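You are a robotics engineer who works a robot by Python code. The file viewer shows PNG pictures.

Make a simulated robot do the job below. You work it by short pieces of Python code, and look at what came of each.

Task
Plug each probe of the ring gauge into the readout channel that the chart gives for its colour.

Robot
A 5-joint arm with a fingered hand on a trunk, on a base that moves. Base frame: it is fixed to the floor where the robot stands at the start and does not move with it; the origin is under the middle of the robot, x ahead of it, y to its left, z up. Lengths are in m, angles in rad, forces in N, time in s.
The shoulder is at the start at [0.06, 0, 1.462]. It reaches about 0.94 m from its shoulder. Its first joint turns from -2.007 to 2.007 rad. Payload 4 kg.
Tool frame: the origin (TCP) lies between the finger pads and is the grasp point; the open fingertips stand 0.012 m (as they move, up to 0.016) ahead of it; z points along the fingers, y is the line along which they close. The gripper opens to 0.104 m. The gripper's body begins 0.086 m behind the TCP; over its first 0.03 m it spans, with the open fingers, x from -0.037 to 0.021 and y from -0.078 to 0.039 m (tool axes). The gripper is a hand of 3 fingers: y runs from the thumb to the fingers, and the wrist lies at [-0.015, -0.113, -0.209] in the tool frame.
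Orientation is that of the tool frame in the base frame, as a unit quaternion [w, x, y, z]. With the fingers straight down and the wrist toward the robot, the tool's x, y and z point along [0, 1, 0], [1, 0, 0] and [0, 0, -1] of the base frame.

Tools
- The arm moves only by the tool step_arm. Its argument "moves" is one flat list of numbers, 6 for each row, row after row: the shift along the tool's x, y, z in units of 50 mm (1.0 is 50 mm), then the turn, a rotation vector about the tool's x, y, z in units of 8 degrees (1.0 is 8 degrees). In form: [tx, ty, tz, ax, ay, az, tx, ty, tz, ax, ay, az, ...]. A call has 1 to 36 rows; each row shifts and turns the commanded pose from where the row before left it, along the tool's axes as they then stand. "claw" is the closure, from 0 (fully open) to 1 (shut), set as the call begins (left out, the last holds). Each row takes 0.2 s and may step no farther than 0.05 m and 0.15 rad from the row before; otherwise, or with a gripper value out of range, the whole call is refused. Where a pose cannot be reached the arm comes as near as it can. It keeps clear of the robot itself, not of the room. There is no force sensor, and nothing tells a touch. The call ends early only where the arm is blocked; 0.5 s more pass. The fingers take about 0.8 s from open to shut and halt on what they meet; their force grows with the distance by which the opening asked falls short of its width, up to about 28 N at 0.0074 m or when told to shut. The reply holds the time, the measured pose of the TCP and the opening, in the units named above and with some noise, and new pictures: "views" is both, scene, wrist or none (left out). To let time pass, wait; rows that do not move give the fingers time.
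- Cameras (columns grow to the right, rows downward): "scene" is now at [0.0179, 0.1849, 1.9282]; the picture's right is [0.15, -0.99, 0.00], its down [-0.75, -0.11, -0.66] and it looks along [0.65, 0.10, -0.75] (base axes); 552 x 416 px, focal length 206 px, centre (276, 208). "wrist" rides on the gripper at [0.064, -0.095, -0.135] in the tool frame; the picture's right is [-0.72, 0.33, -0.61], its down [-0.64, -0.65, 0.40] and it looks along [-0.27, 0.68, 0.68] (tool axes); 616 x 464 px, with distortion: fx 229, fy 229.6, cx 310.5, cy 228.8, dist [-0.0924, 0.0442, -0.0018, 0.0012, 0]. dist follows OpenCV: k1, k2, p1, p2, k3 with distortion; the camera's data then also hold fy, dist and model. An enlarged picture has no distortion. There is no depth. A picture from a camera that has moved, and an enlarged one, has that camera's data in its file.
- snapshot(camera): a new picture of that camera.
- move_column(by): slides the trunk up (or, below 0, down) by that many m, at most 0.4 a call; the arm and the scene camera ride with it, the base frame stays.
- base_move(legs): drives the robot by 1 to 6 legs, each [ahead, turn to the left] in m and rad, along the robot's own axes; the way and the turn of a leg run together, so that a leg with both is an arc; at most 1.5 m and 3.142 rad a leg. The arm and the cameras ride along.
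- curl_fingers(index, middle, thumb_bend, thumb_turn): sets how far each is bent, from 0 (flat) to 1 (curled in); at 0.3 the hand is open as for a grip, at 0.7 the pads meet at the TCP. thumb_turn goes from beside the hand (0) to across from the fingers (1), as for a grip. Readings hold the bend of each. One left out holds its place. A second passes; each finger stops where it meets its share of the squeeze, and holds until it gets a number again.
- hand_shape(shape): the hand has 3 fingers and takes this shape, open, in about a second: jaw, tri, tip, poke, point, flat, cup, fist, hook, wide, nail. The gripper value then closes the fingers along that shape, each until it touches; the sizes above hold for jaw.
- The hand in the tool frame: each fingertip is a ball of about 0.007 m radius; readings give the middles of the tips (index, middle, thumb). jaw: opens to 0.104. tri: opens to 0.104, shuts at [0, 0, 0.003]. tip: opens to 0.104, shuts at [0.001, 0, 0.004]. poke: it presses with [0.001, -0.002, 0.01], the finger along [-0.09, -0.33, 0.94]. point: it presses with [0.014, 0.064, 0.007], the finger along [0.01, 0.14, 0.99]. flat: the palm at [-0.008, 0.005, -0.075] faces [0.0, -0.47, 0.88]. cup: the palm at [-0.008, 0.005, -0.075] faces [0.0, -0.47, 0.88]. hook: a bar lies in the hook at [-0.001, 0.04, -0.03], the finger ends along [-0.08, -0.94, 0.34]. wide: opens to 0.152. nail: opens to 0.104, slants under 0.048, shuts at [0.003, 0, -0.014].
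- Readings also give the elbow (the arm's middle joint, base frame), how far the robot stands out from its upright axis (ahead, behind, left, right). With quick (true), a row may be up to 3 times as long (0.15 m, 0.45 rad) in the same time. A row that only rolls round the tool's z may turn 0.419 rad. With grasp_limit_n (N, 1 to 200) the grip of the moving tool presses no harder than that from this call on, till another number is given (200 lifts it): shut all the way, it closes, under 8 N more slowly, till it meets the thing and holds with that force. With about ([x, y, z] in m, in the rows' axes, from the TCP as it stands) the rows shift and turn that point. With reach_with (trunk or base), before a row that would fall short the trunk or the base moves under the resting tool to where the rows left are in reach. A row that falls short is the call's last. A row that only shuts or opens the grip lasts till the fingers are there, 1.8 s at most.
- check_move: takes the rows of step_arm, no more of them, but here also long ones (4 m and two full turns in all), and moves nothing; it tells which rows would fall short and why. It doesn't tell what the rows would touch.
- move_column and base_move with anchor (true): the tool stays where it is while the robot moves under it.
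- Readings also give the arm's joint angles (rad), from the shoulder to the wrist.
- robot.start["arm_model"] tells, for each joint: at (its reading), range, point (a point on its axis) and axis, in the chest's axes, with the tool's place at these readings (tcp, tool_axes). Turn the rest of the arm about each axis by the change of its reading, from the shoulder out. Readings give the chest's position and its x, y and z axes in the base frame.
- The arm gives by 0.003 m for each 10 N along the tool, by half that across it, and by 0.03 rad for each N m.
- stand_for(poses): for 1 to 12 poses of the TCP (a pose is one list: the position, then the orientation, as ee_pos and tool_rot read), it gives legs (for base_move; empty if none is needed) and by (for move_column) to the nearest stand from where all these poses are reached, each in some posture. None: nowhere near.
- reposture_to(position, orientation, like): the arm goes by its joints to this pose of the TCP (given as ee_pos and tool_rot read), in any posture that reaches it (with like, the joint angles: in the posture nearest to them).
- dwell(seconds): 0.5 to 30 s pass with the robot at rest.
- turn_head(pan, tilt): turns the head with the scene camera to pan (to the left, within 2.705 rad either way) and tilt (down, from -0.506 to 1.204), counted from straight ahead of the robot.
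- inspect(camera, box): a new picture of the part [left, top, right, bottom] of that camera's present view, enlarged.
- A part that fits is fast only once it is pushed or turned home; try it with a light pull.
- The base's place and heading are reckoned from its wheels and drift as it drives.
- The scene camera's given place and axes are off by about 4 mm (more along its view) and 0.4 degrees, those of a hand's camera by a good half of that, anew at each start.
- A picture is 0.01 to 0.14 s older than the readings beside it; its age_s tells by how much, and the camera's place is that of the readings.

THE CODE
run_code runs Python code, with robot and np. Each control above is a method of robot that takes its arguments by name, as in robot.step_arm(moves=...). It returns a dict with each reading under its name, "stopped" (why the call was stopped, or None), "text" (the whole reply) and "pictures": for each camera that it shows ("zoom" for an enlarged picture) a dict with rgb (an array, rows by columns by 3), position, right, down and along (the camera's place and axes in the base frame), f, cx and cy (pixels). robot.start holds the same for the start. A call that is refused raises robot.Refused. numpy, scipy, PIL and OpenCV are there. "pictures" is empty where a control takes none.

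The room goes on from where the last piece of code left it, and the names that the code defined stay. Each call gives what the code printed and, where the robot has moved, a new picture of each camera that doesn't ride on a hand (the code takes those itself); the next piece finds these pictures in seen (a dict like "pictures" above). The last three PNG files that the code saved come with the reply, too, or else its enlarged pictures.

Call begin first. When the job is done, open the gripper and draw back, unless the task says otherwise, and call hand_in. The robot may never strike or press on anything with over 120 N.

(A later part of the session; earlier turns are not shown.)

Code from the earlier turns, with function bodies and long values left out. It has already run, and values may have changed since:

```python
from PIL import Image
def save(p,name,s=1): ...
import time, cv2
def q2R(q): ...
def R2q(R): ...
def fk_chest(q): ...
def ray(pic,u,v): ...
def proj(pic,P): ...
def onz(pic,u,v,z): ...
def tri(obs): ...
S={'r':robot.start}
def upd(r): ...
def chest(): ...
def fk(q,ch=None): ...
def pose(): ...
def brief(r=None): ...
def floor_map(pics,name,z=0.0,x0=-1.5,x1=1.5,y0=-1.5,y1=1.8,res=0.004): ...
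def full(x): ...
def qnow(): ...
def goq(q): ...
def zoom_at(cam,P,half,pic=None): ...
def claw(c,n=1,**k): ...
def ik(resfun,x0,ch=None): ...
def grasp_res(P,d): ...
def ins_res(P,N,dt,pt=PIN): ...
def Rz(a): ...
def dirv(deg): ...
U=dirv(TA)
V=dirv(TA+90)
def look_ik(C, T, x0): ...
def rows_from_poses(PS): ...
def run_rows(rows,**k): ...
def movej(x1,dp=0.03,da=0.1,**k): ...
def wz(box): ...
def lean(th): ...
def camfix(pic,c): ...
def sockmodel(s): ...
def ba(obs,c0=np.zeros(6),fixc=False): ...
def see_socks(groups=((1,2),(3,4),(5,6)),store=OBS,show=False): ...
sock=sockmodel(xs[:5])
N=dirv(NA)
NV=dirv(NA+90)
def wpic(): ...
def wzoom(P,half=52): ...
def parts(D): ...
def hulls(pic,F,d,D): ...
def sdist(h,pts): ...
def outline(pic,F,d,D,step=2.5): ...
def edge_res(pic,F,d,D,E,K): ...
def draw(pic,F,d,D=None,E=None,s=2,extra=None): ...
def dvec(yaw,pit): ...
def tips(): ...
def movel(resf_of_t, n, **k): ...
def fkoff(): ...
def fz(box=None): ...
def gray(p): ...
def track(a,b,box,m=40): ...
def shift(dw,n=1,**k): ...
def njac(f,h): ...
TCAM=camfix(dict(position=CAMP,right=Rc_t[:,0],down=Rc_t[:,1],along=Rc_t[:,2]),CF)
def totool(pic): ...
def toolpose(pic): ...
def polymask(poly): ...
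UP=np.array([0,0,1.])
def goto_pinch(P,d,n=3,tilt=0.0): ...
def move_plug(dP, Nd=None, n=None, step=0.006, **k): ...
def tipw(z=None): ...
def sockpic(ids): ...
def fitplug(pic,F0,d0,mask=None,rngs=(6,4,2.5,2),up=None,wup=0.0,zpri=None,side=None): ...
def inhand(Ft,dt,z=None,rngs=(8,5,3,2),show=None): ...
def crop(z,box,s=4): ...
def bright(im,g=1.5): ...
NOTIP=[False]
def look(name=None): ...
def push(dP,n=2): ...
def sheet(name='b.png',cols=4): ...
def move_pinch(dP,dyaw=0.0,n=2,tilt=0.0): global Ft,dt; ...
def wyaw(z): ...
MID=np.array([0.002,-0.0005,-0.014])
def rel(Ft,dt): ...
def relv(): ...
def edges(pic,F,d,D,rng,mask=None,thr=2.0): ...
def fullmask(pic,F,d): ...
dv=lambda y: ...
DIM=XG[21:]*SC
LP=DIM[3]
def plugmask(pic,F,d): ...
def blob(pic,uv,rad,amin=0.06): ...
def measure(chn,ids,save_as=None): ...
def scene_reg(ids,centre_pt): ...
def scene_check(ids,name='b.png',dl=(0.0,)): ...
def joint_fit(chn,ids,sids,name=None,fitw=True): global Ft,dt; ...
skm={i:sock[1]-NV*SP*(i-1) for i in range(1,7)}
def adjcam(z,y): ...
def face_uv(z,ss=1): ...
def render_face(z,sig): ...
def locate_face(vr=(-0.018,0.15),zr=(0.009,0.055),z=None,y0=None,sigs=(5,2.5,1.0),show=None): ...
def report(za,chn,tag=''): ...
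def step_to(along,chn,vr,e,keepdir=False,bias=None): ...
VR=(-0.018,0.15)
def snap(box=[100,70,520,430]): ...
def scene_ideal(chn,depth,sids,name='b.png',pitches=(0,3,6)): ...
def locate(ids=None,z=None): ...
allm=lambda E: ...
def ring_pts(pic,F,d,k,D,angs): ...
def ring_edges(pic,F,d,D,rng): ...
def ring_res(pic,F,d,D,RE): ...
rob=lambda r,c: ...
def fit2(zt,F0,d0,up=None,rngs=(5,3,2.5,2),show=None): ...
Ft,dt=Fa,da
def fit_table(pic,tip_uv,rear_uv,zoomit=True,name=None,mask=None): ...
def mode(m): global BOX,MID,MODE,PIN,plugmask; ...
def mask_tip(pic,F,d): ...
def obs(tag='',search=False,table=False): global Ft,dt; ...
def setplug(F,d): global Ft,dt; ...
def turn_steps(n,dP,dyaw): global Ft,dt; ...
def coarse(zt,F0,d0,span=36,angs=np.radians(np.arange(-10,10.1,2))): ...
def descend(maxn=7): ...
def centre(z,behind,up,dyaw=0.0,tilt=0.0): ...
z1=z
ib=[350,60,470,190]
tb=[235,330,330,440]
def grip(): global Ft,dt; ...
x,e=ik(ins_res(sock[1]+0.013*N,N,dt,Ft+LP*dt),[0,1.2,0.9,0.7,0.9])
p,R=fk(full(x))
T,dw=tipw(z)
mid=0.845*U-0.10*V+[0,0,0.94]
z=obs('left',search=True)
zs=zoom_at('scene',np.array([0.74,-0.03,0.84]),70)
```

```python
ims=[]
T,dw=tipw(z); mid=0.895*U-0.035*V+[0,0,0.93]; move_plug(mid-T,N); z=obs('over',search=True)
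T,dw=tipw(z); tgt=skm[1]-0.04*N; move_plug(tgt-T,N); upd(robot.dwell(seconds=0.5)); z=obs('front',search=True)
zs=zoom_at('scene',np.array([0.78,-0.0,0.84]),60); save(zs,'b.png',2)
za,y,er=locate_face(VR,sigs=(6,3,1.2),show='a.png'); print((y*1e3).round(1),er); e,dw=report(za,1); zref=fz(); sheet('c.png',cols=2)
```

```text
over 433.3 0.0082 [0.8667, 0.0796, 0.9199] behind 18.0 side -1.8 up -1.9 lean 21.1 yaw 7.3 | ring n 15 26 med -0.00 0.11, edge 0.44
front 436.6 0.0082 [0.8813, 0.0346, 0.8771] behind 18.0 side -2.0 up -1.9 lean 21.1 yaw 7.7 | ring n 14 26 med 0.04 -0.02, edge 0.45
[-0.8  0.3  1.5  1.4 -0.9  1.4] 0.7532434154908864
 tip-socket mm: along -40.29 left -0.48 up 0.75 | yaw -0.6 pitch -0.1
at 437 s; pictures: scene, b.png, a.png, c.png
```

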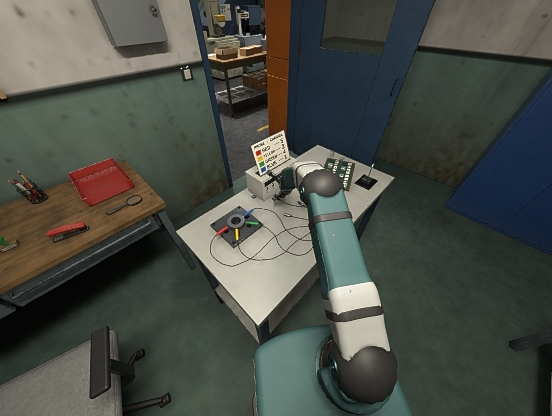

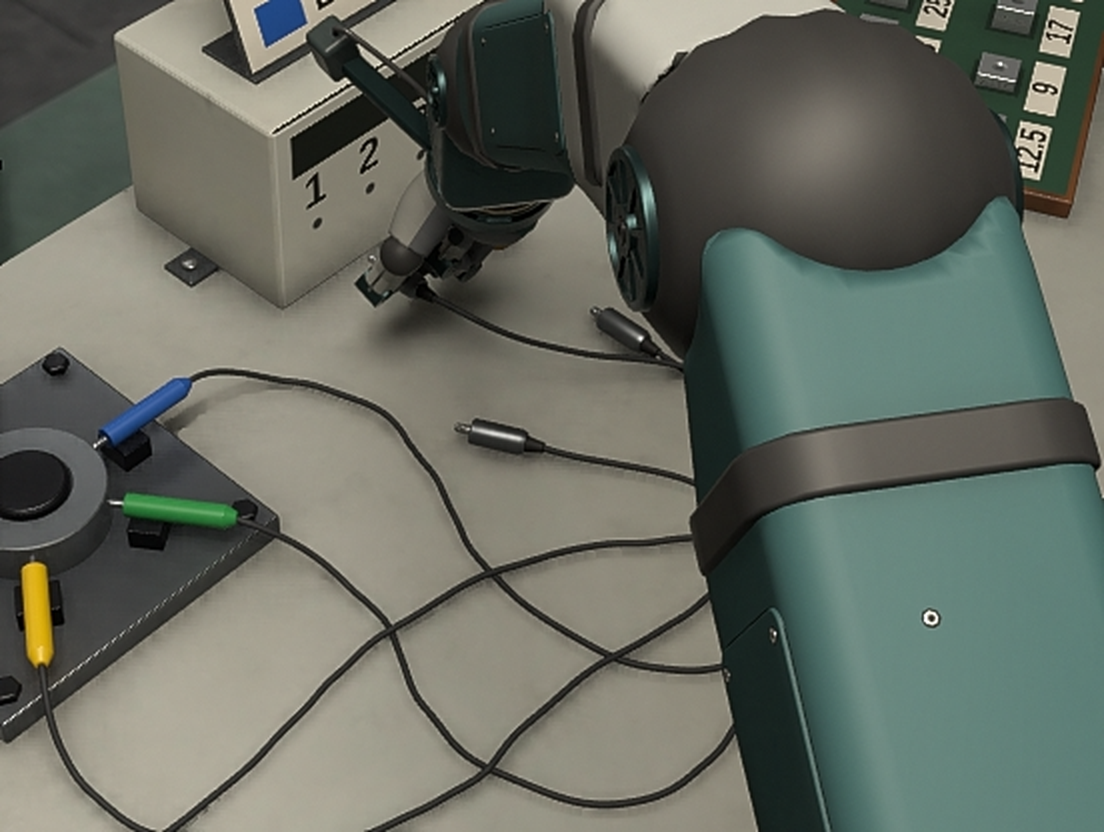

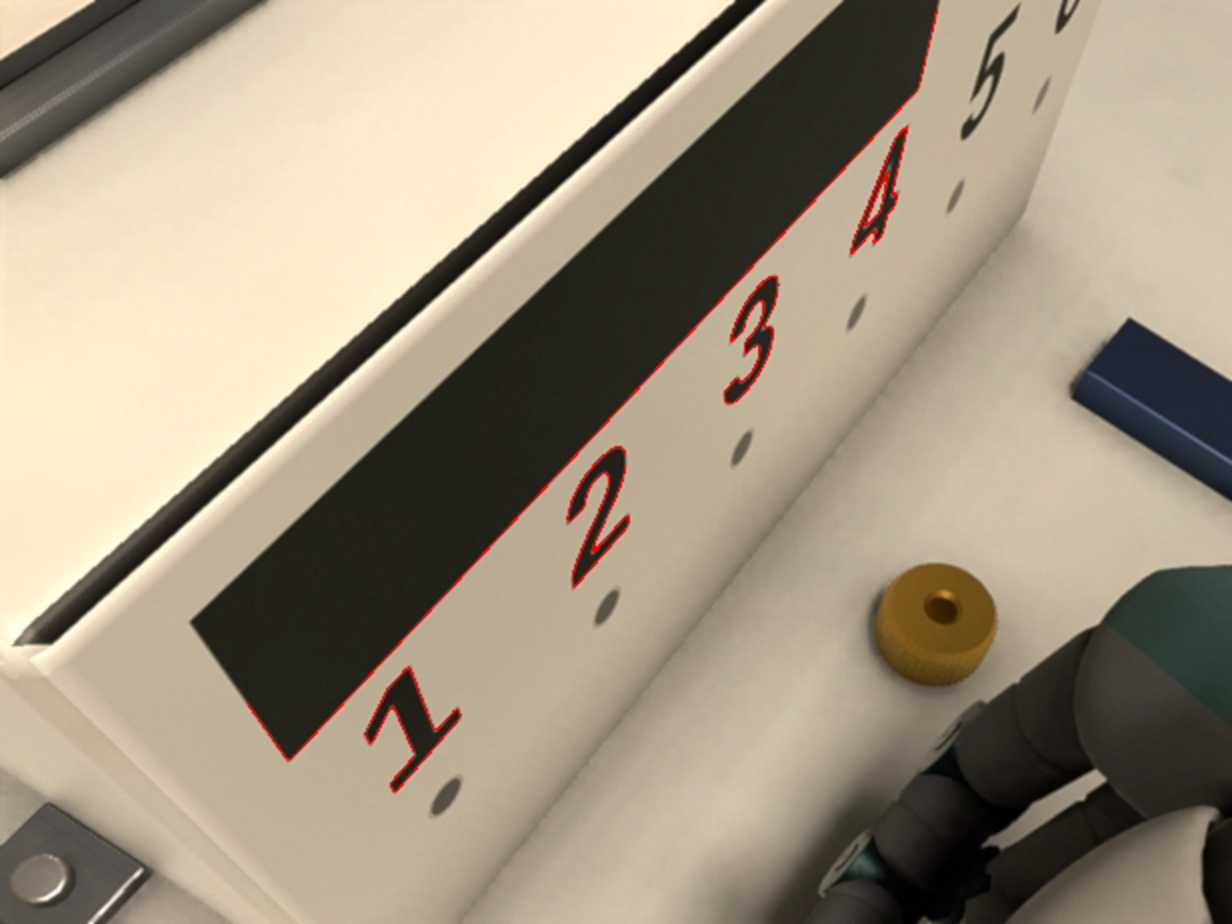

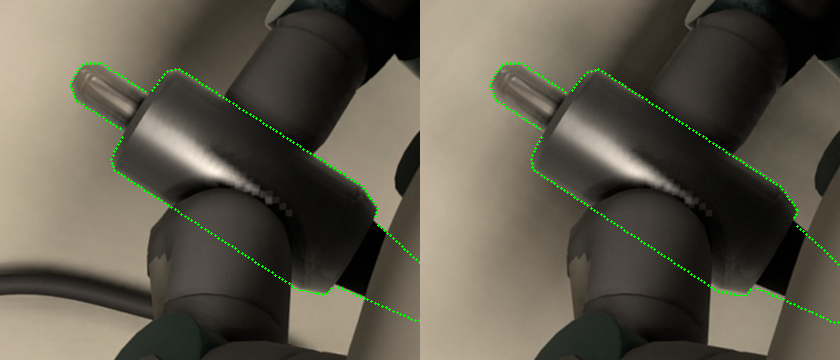

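```python
Fk,dk=Ft.copy(),dt.copy(); ej,_=joint_fit(1,None,[1,2],'b.png'); Ft,dt=Fk,dk
BIAS=np.array([0,0,0.0006])+0.0003*NV
e,dw=step_to(-0.012,1,VR,e)
ims=[]; obs('check')
e,dw=report(S['za'],1)
e,dw=step_to(-0.003,1,VR,e)
Image.fromarray(bright(crop(S['z'],[0,0,616,462],2),1.4)).save('a.png')
```

```text
scene reg [1, 2] [5.3 1. ] [ 1.2  1.2  0.5  2.1 -2.1  1.1] [-0.01 -0.01  0.01  0.01]
joint behind 17.9 side -2.3 up -1.5 lean 21.7 yaw 8.2 scale -0.0038 n 153 29 res 0.37 0.09
  found face adj 0.74 | tip-socket mm: along -40.31 left -0.47 up 0.91 | yaw -0.8 pitch -0.8
   adj [ 0.1 -0.5  0.8  1.4  0.  -1.5] res 1.16 plug in hand (array([0.3, 1.1]), 0.93) [0.9107, 0.0382, 0.877]
 tip-socket mm: along -11.47 left 0.72 up -0.30 | yaw 0.1 pitch 0.1
check 439.1 0.0082 [0.9107, 0.0382, 0.877] behind 18.0 side -1.5 up -1.4 lean 22.0 yaw 4.9 | ring n 13 26 med 0.07 0.04, edge 0.32
 tip-socket mm: along -11.58 left 1.43 up 0.07 | yaw 3.0 pitch 0.2
   adj [-1.7 -0.9  0.8 -0.3 -2.9 -1.2] res 1.26 plug in hand (array([-0.4,  1.4]), 0.86) [0.9179, 0.0403, 0.8779]
 tip-socket mm: along -3.14 left 0.52 up 0.46 | yaw 0.0 pitch 0.1
at 441 s; pictures: scene, b.png, a.png
```

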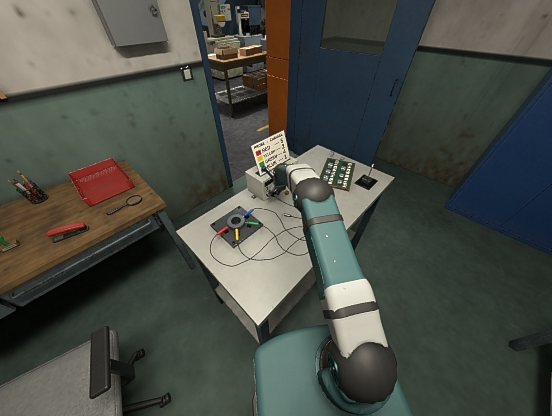

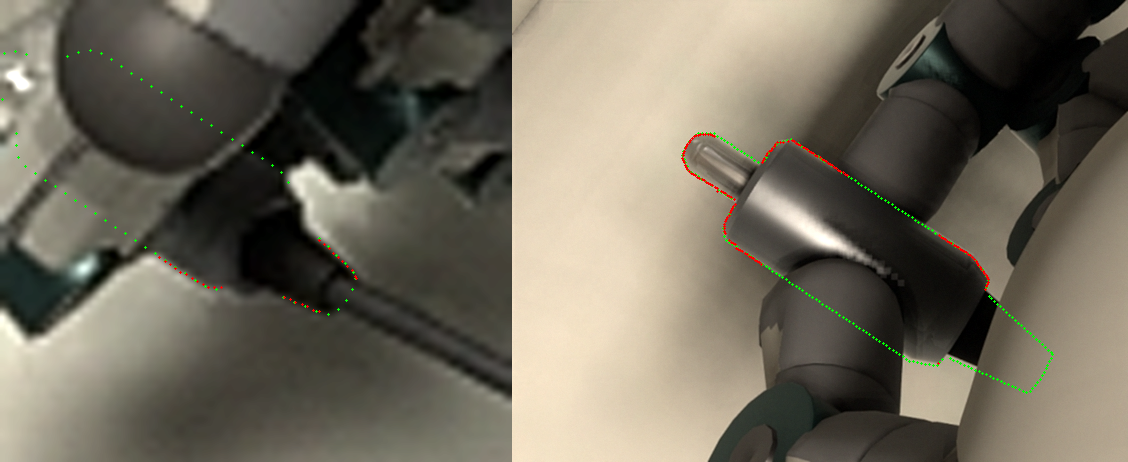

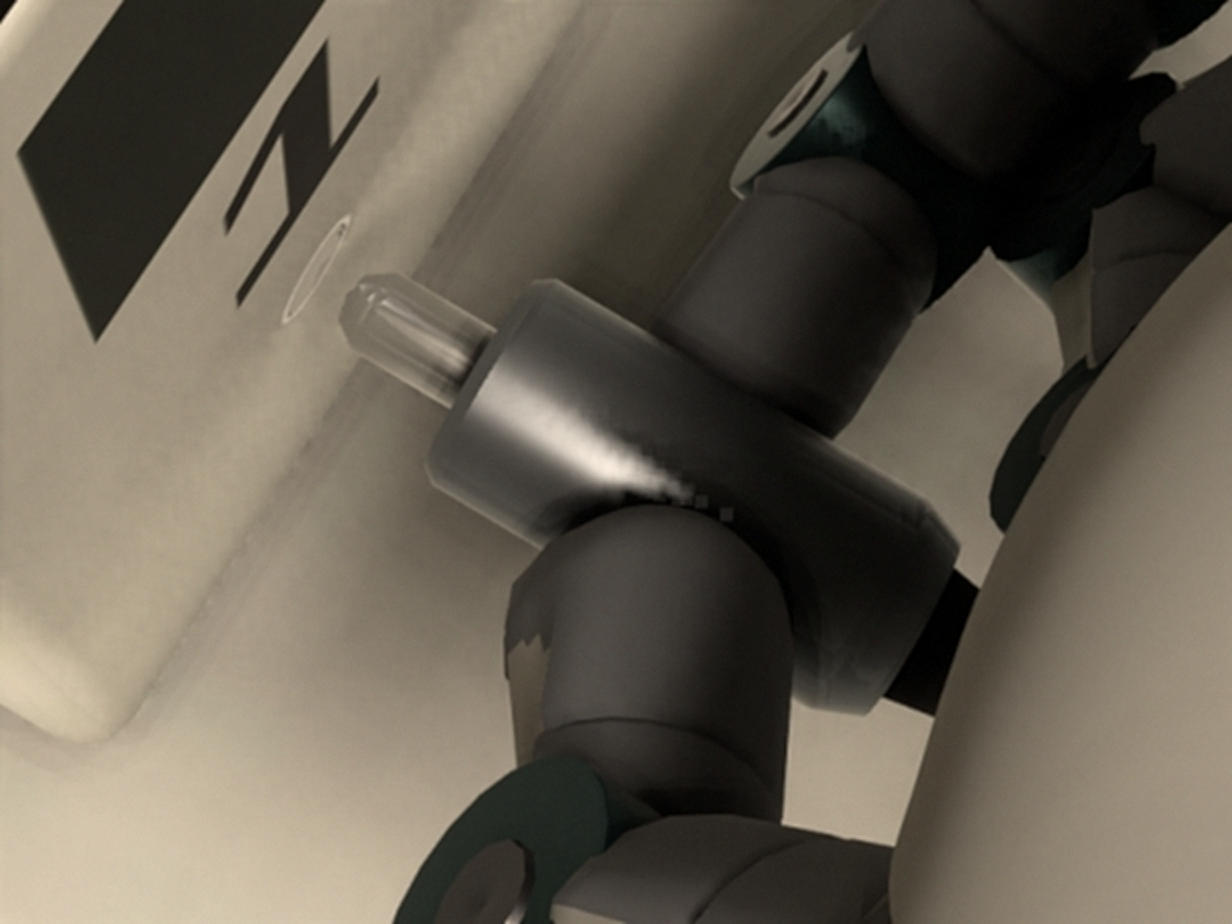

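```python
def axis_view(chn,F_,d_,za=None,z=None):
    za=za or S['za']; z=z or fz(); p,R=toolpose(za); zt=totool(z); im=draw(dict(zt,rgb=bright(zt['rgb'],1.5)),F_,d_,s=2)
    sk=R.T@(skm[chn]-p); Nt=R.T@N; Vt=R.T@NV
    for o in (0,DIM[0],-DIM[0]):
        uv=proj(zt,np.array([sk+o*Vt,sk+o*Vt-0.055*Nt])); cv2.line(im,tuple(int((v+.5)*2) for v in uv[0]),tuple(int((v+.5)*2) for v in uv[1]),(255,60,60),1)
    return im[140:800,240:1060]
z=fz(); zt=totool(z)
Fa,da,info,_=fit2(zt,Fk,dk,rngs=(3,2,2)); print(rel(Fa,da),info)
Fb,db,info,_=fit2(zt,Ft,dt,rngs=(3,2,2)); print(rel(Fb,db),info)
Image.fromarray(np.hstack([axis_view(1,Fa,da,z=z),axis_view(1,Fb,db,z=z)])).save('a.png')
```

```text
behind 18.0 side -1.7 up -1.5 lean 21.0 yaw 5.4 ring n 13 26 med 0.04 -0.00, edge 0.32
behind 18.0 side -1.4 up -1.4 lean 22.1 yaw 5.0 ring n 12 26 med 0.05 0.00, edge 0.36
at 441 s; pictures: a.png
```

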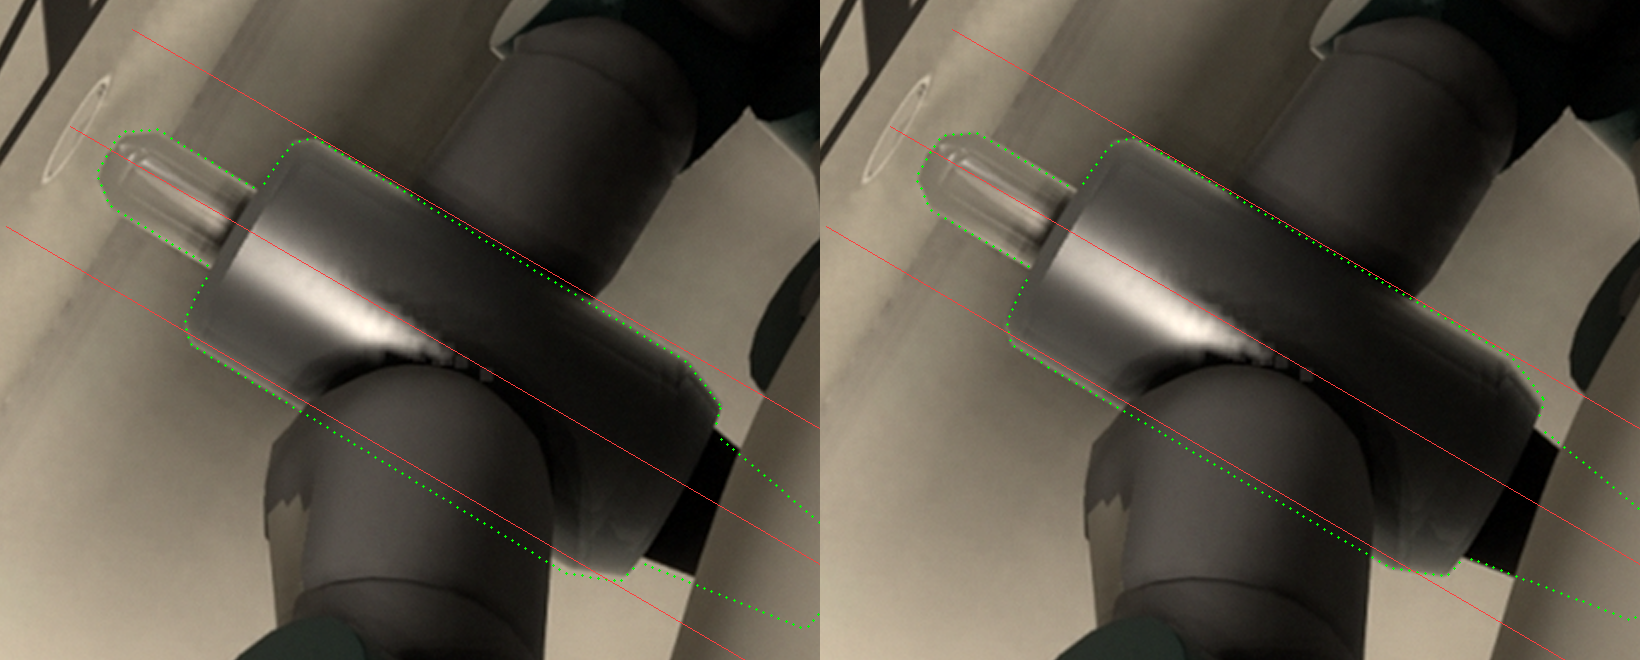

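```python
Ft,dt=Fb,db; zref=fz(); ims=[]
def pushlook(dP):
    push(dP); z=snap(); print('   plug',track(zref,z,[235,150,330,290],30),'idx',track(zref,z,[330,60,470,190],30),'th',track(zref,z,[250,300,400,420],30)); return z
pushlook(0.0025*N-0.0003*NV+0.0002*UP); pushlook(0.0025*N); pushlook(0.002*N); z=pushlook(0.002*N); sheet(cols=2)
```

```text
[0.9208, 0.042, 0.8773] 0.0082
   plug (array([ 0.1, -1.5]), 0.99) idx (array([ 0. , -0.1]), 1.0) th (array([-0.9, -0.4]), 1.0)
[0.9226, 0.0415, 0.8785] 0.0081
   plug (array([4.1, 3.1]), 0.99) idx (array([3.2, 3.4]), 0.98) th (array([3.1, 1.9]), 1.0)
[0.9238, 0.0409, 0.8772] 0.0081
   plug (array([4.2, 2. ]), 0.96) idx (array([3.3, 3.2]), 0.98) th (array([ 5.2, -1.3]), 0.99)
[0.925, 0.0394, 0.8775] 0.0082
   plug (array([7.4, 4.9]), 0.95) idx (array([3.4, 3.2]), 0.98) th (array([9.3, 0.8]), 0.99)
at 446 s; pictures: scene, b.png
```

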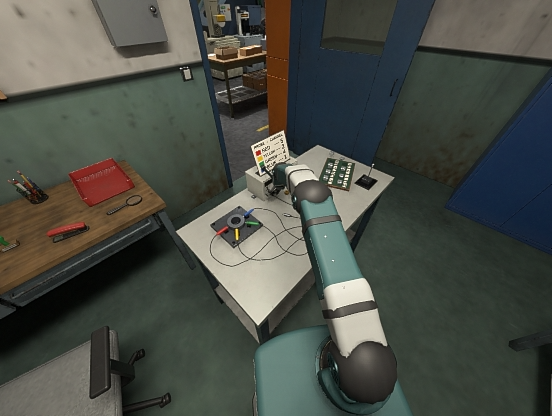

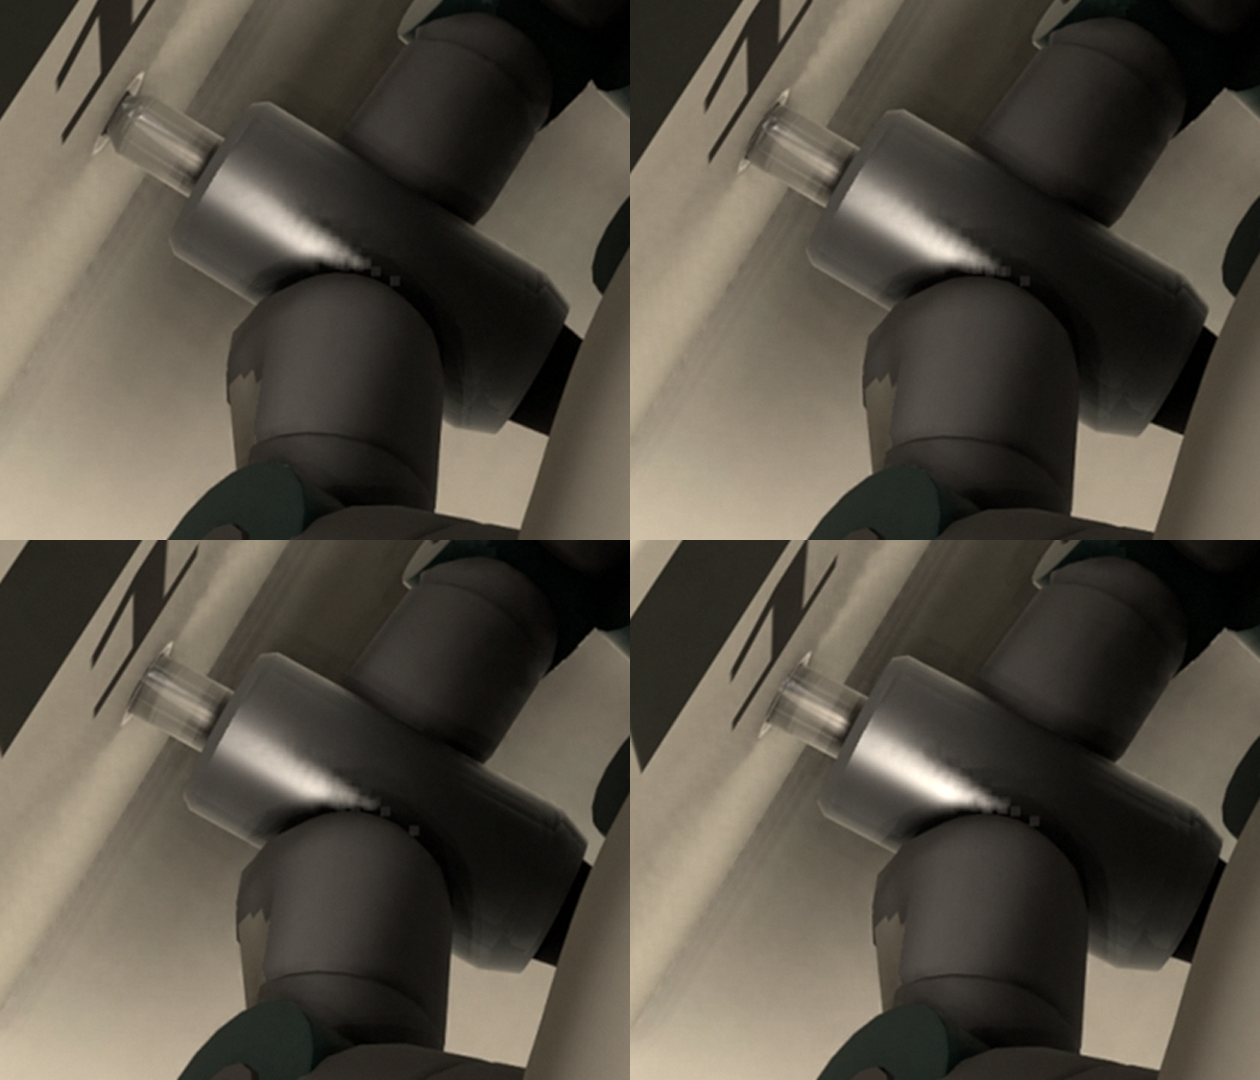

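```python
def state(chn,vr=None,name=None):
    global Ft,dt
    za,y,er=locate_face(vr or VR,sigs=(4,1.2)); S['za']=za; z=fz(); zt=totool(z); NOTIP[0]=-0.002
    Ft,dt=coarse(zt,Ft,dt,span=18,angs=np.radians(np.arange(-6,6.1,1))); Ft,dt,info,_=fit2(zt,Ft,dt); NOTIP[0]=False
    print('  ',rel(Ft,dt),info,'face res %.2f'%er); e,dw=report(za,chn)
    p,R=toolpose(za); pc=p+R@(Ft-0.018*dt)-skm[chn]; print('   grip point: left %.2f up %.2f'%(pc@NV*1e3,pc[2]*1e3),'gap %.2f'%(-(p+R@Ft-skm[chn])@N*1e3))
    if name: Image.fromarray(axis_view(chn,Ft,dt,z=z)).save(name)
    return e,dw,pc
e,dw,pc=state(1,name='a.png')
```

```text
behind 16.5 side -1.5 up -0.8 lean 21.3 yaw 1.8 ring n 13 26 med 0.09 -0.01, edge 0.19 face res 1.39
 tip-socket mm: along 2.63 left -0.21 up 0.61 | yaw 2.5 pitch 2.1
   grip point: left -1.40 up -0.39 gap 6.51
at 446 s; pictures: a.png
```

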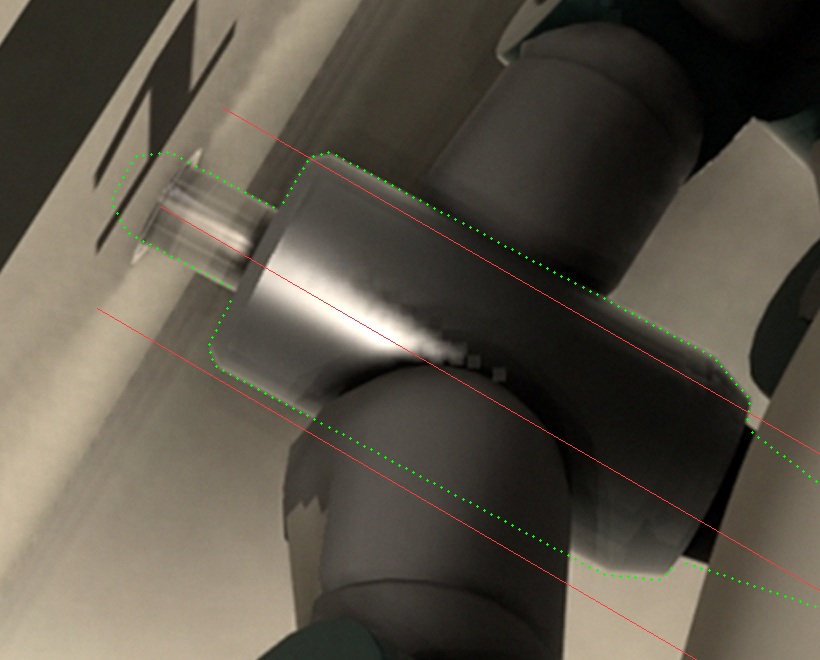

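```python
import inspect as _i
ims.clear()
pushlook(0.0012*NV+0.0006*UP)
state(1)
pushlook(0.002*N)
state(1,name='a.png')
sheet('b.png',2)
```

```text
[0.9245, 0.042, 0.8779] 0.0082
   plug (array([8. , 1.8]), 0.96) idx (array([4. , 2.2]), 0.98) th (array([ 7.2, -1. ]), 0.99)
   behind 16.6 side -1.5 up -0.8 lean 21.3 yaw 4.0 ring n 12 26 med 0.12 -0.04, edge 0.23 face res 1.39
 tip-socket mm: along 2.91 left 0.01 up 1.04 | yaw 0.3 pitch 1.3
   grip point: left -0.13 up 0.44 gap 6.24
[0.9256, 0.0398, 0.8788] 0.0082
   plug (array([9.5, 2.6]), 0.95) idx (array([4. , 2.1]), 0.97) th (array([ 9.4, -0.1]), 0.99)
   behind 16.2 side -1.3 up -0.8 lean 21.9 yaw 3.4 ring n 13 26 med 0.12 -0.03, edge 0.20 face res 1.40
 tip-socket mm: along 3.88 left 0.00 up 0.86 | yaw 1.0 pitch 1.0
   grip point: left -0.49 up 0.37 gap 5.27
at 448 s; pictures: scene, a.png, b.png
```

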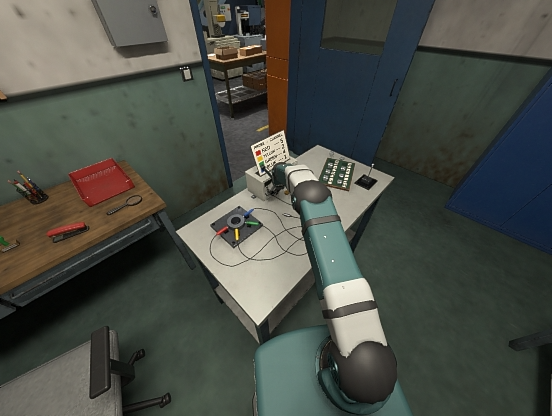

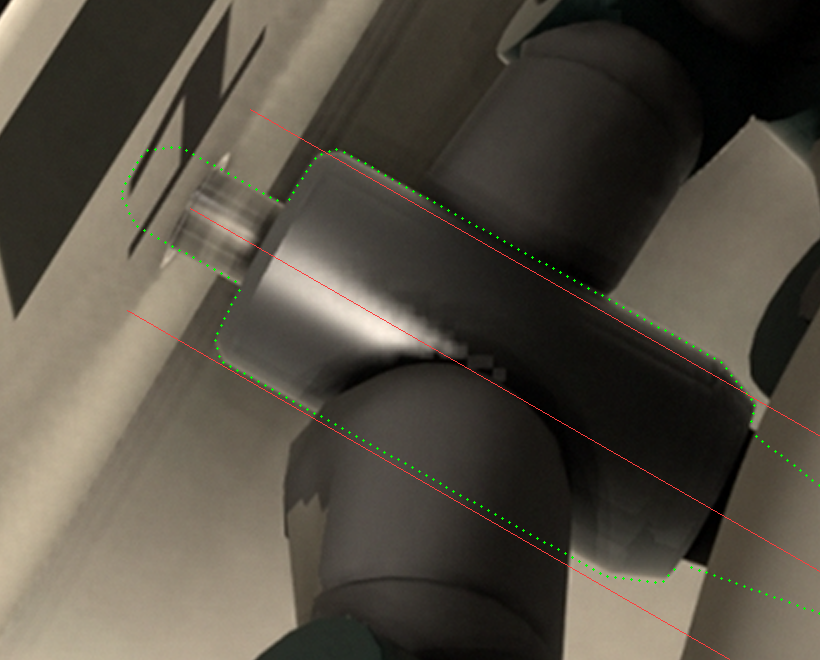

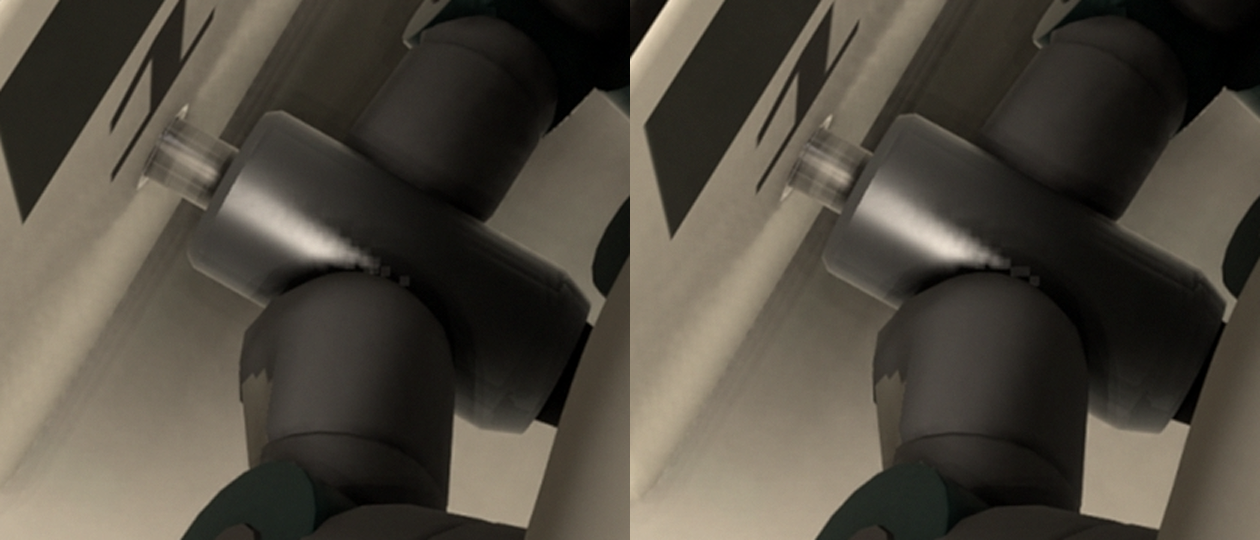

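```python
ims.clear()
pushlook(0.002*N+0.0004*NV)
state(1)
pushlook(0.002*N)
state(1,name='a.png')
sheet('b.png',2)
```

```text
[0.9287, 0.041, 0.8782] 0.0081
   plug (array([ 2.3, -0.1]), 0.85) idx (array([4.1, 2.2]), 0.96) th (array([ 4.6, -3.2]), 0.99)
   behind 15.3 side -0.9 up -1.0 lean 23.4 yaw 2.4 ring n 13 1 med 0.10 2.76, edge 0.36 face res 1.46
 tip-socket mm: along 4.82 left -0.25 up -0.40 | yaw 2.5 pitch 0.0
   grip point: left -1.45 up -0.41 gap 4.33
[0.9311, 0.0397, 0.8783] 0.0082
   plug (array([6. , 0.8]), 0.77) idx (array([4.5, 2.4]), 0.94) th (array([ 4.1, -3.3]), 0.99)
   behind 13.7 side -0.6 up -1.4 lean 23.4 yaw 2.1 ring n 13 0 med -0.07 0.00, edge 0.39 face res 1.86
 tip-socket mm: along 4.93 left 0.30 up 1.48 | yaw 3.1 pitch 0.4
   grip point: left -1.17 up 1.28 gap 4.21
at 450 s; pictures: scene, a.png, b.png
```

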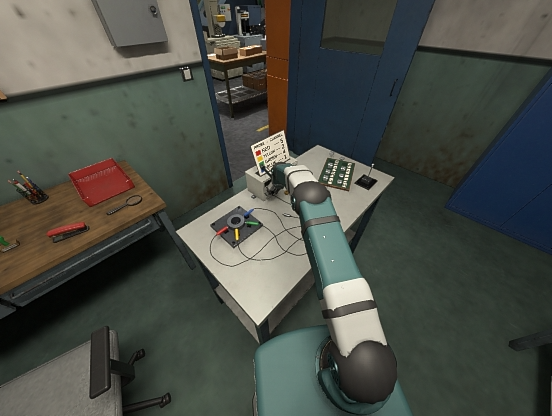

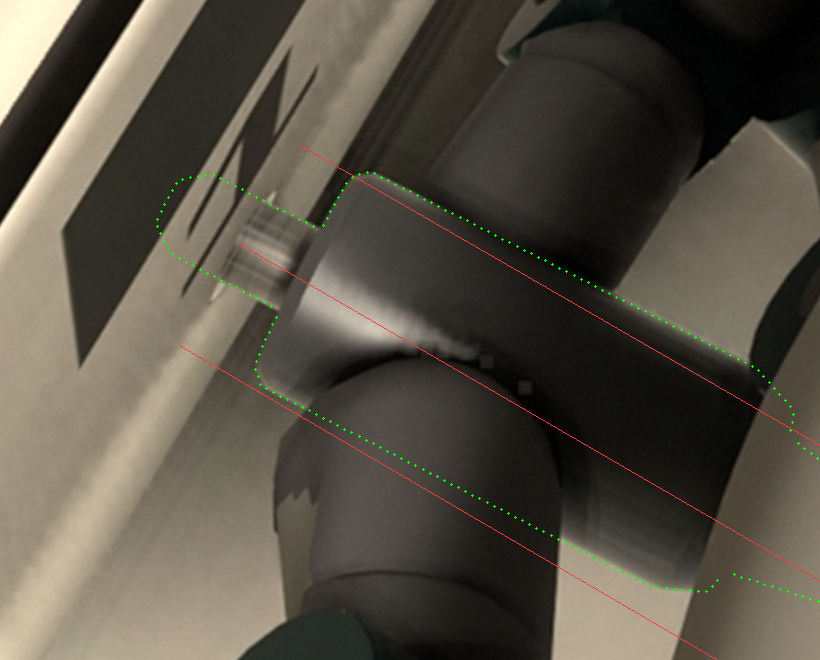

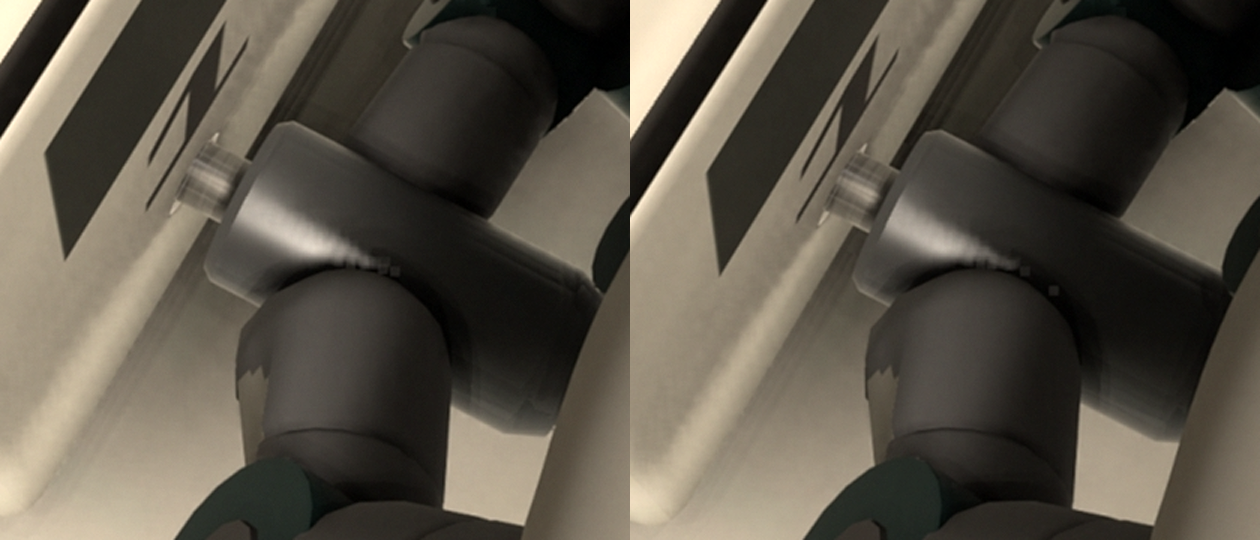

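```python
ims.clear()
claw(1.0,3,grasp_limit_n=24); upd(robot.dwell(seconds=0.7)); snap()
state(1)
pushlook(0.0012*NV)
state(1)
pushlook(0.0015*N)
state(1,name='a.png')
sheet('b.png',3)
```

```text
behind 13.8 side -0.6 up -1.4 lean 23.2 yaw 2.2 ring n 13 0 med 0.10 0.00, edge 0.41 face res 1.74
 tip-socket mm: along 5.20 left 0.06 up 0.47 | yaw 2.8 pitch 0.6
   grip point: left -1.27 up 0.16 gap 3.94
[0.9292, 0.0427, 0.8777] 0.0072
   plug (array([ 3.8, -6. ]), 0.7) idx (array([2.2, 5.2]), 0.92) th (array([  1.4, -10.6]), 0.98)
   behind 14.0 side -0.4 up -1.6 lean 22.1 yaw 4.3 ring n 13 0 med -0.01 0.00, edge 0.40 face res 1.31
 tip-socket mm: along 5.03 left -0.60 up -1.35 | yaw 0.3 pitch 0.1
   grip point: left -0.75 up -1.41 gap 4.12
[0.9312, 0.0438, 0.8775] 0.0072
   plug (array([ 6. , -6.1]), 0.72) idx (array([2.5, 4.6]), 0.9) th (array([  2.8, -10.6]), 0.98)
   behind 14.2 side -1.1 up -0.6 lean 23.2 yaw 6.1 ring n 35 0 med 0.05 0.00, edge 0.50 face res 1.57
 tip-socket mm: along 6.12 left -0.40 up -1.18 | yaw -0.9 pitch -1.2
   grip point: left 0.02 up -0.62 gap 3.03
at 454 s; pictures: scene, a.png, b.png
```

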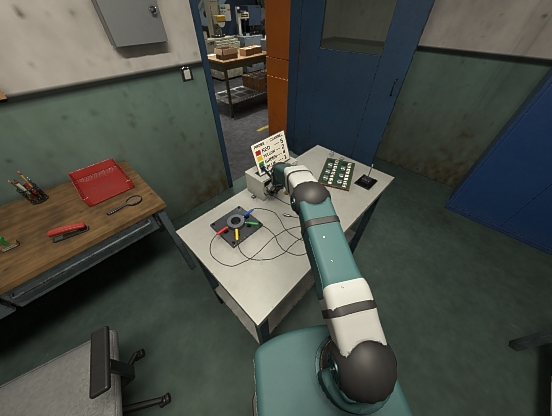

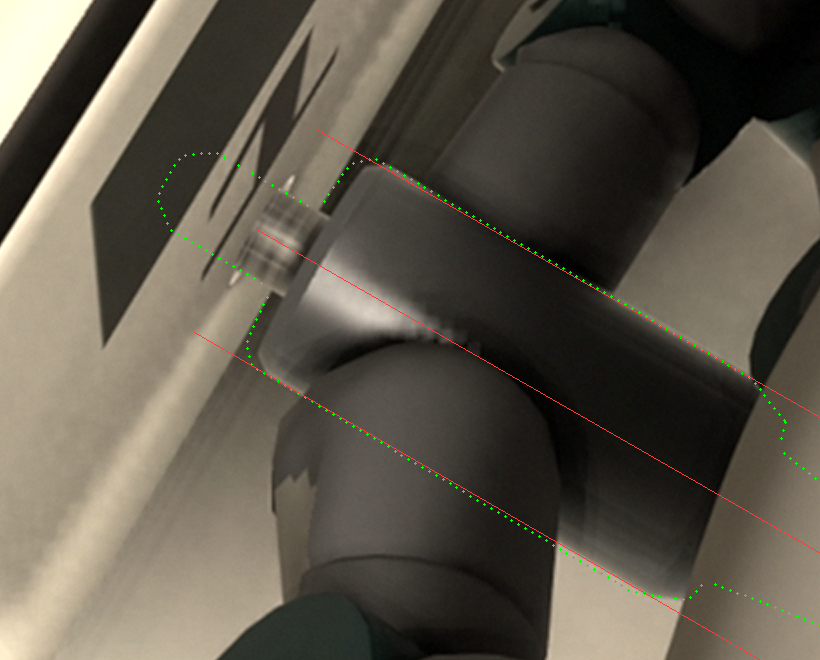

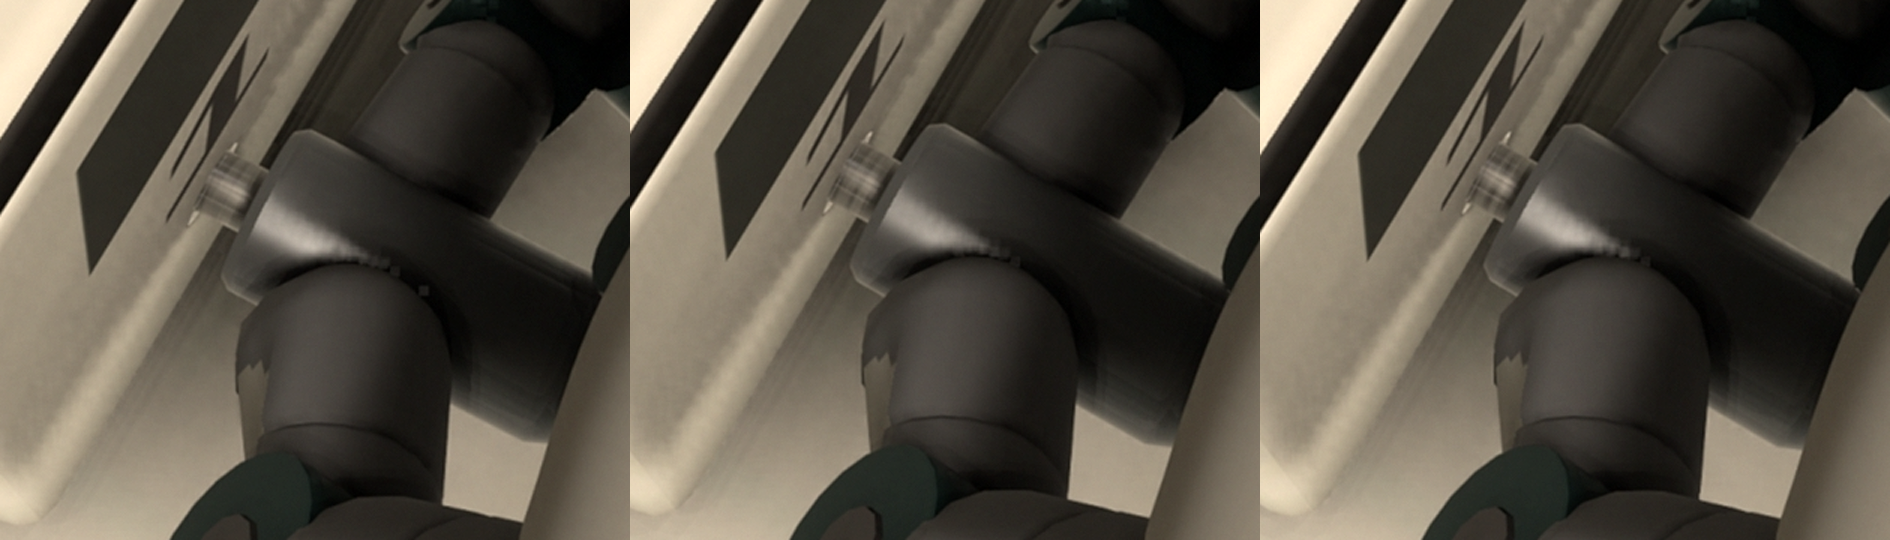

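```python
z1=zoom_at('scene',skm[1],46); z2=zoom_at('scene',np.array([0.78,0.1,0.85]),80)
Image.fromarray(np.hstack([cv2.resize(bright(z1['rgb'],1.4),None,fx=1.7,fy=1.7,interpolation=cv2.INTER_CUBIC),cv2.resize(z2['rgb'],None,fx=1.7,fy=1.7,interpolation=cv2.INTER_CUBIC)])).save('a.png')
w=wpic(); Image.fromarray(cv2.resize(bright(w['rgb'],1.3),None,fx=2,fy=2,interpolation=cv2.INTER_CUBIC)).save('b.png')
za,y,er=locate_face(VR,sigs=(4,1.2),show='c.png'); print(y*1e3,er)
print(S['r']['text'])
```

```text
[-1.1152 -2.1196 -1.3833  3.4681 -1.0543  0.778 ] 1.447023484457309
time_s: 454.2
ee_pos: [0.9312, 0.0438, 0.8775]
tool_rot: [-0.219, 0.956, 0.057, 0.185]
gripper_width: 0.0072
shape: nail
bend: [0.75, 1.0, 0.5, 1.0]
fingertips: [[0.0022, 0.0094, -0.0149], [-0.0088, -0.0027, -0.0573], [0.0046, -0.0118, -0.0161]]
joint angles: [-0.063, 1.143, 0.0, 0.934, 0.0, 0.628, 1.112]
elbow: [0.5327, 0.2023, 1.2293]
trunk travel left (down, up): [-0.636, 0.354]
robot x, y, heading: [0.1903, 0.379, -0.533]
stands out: [0.844, 0.286, 0.326, 0.326]
chest position: [0.1919, 0.378, 1.1222]
chest axes: [[0.8613, -0.5081, 0.0005], [0.5081, 0.8613, 0.001], [-0.0009, -0.0005, 1.0]]
head pan, tilt: [-0.15, 0.799]
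at 454 s; pictures: a.png, b.png, c.png
```

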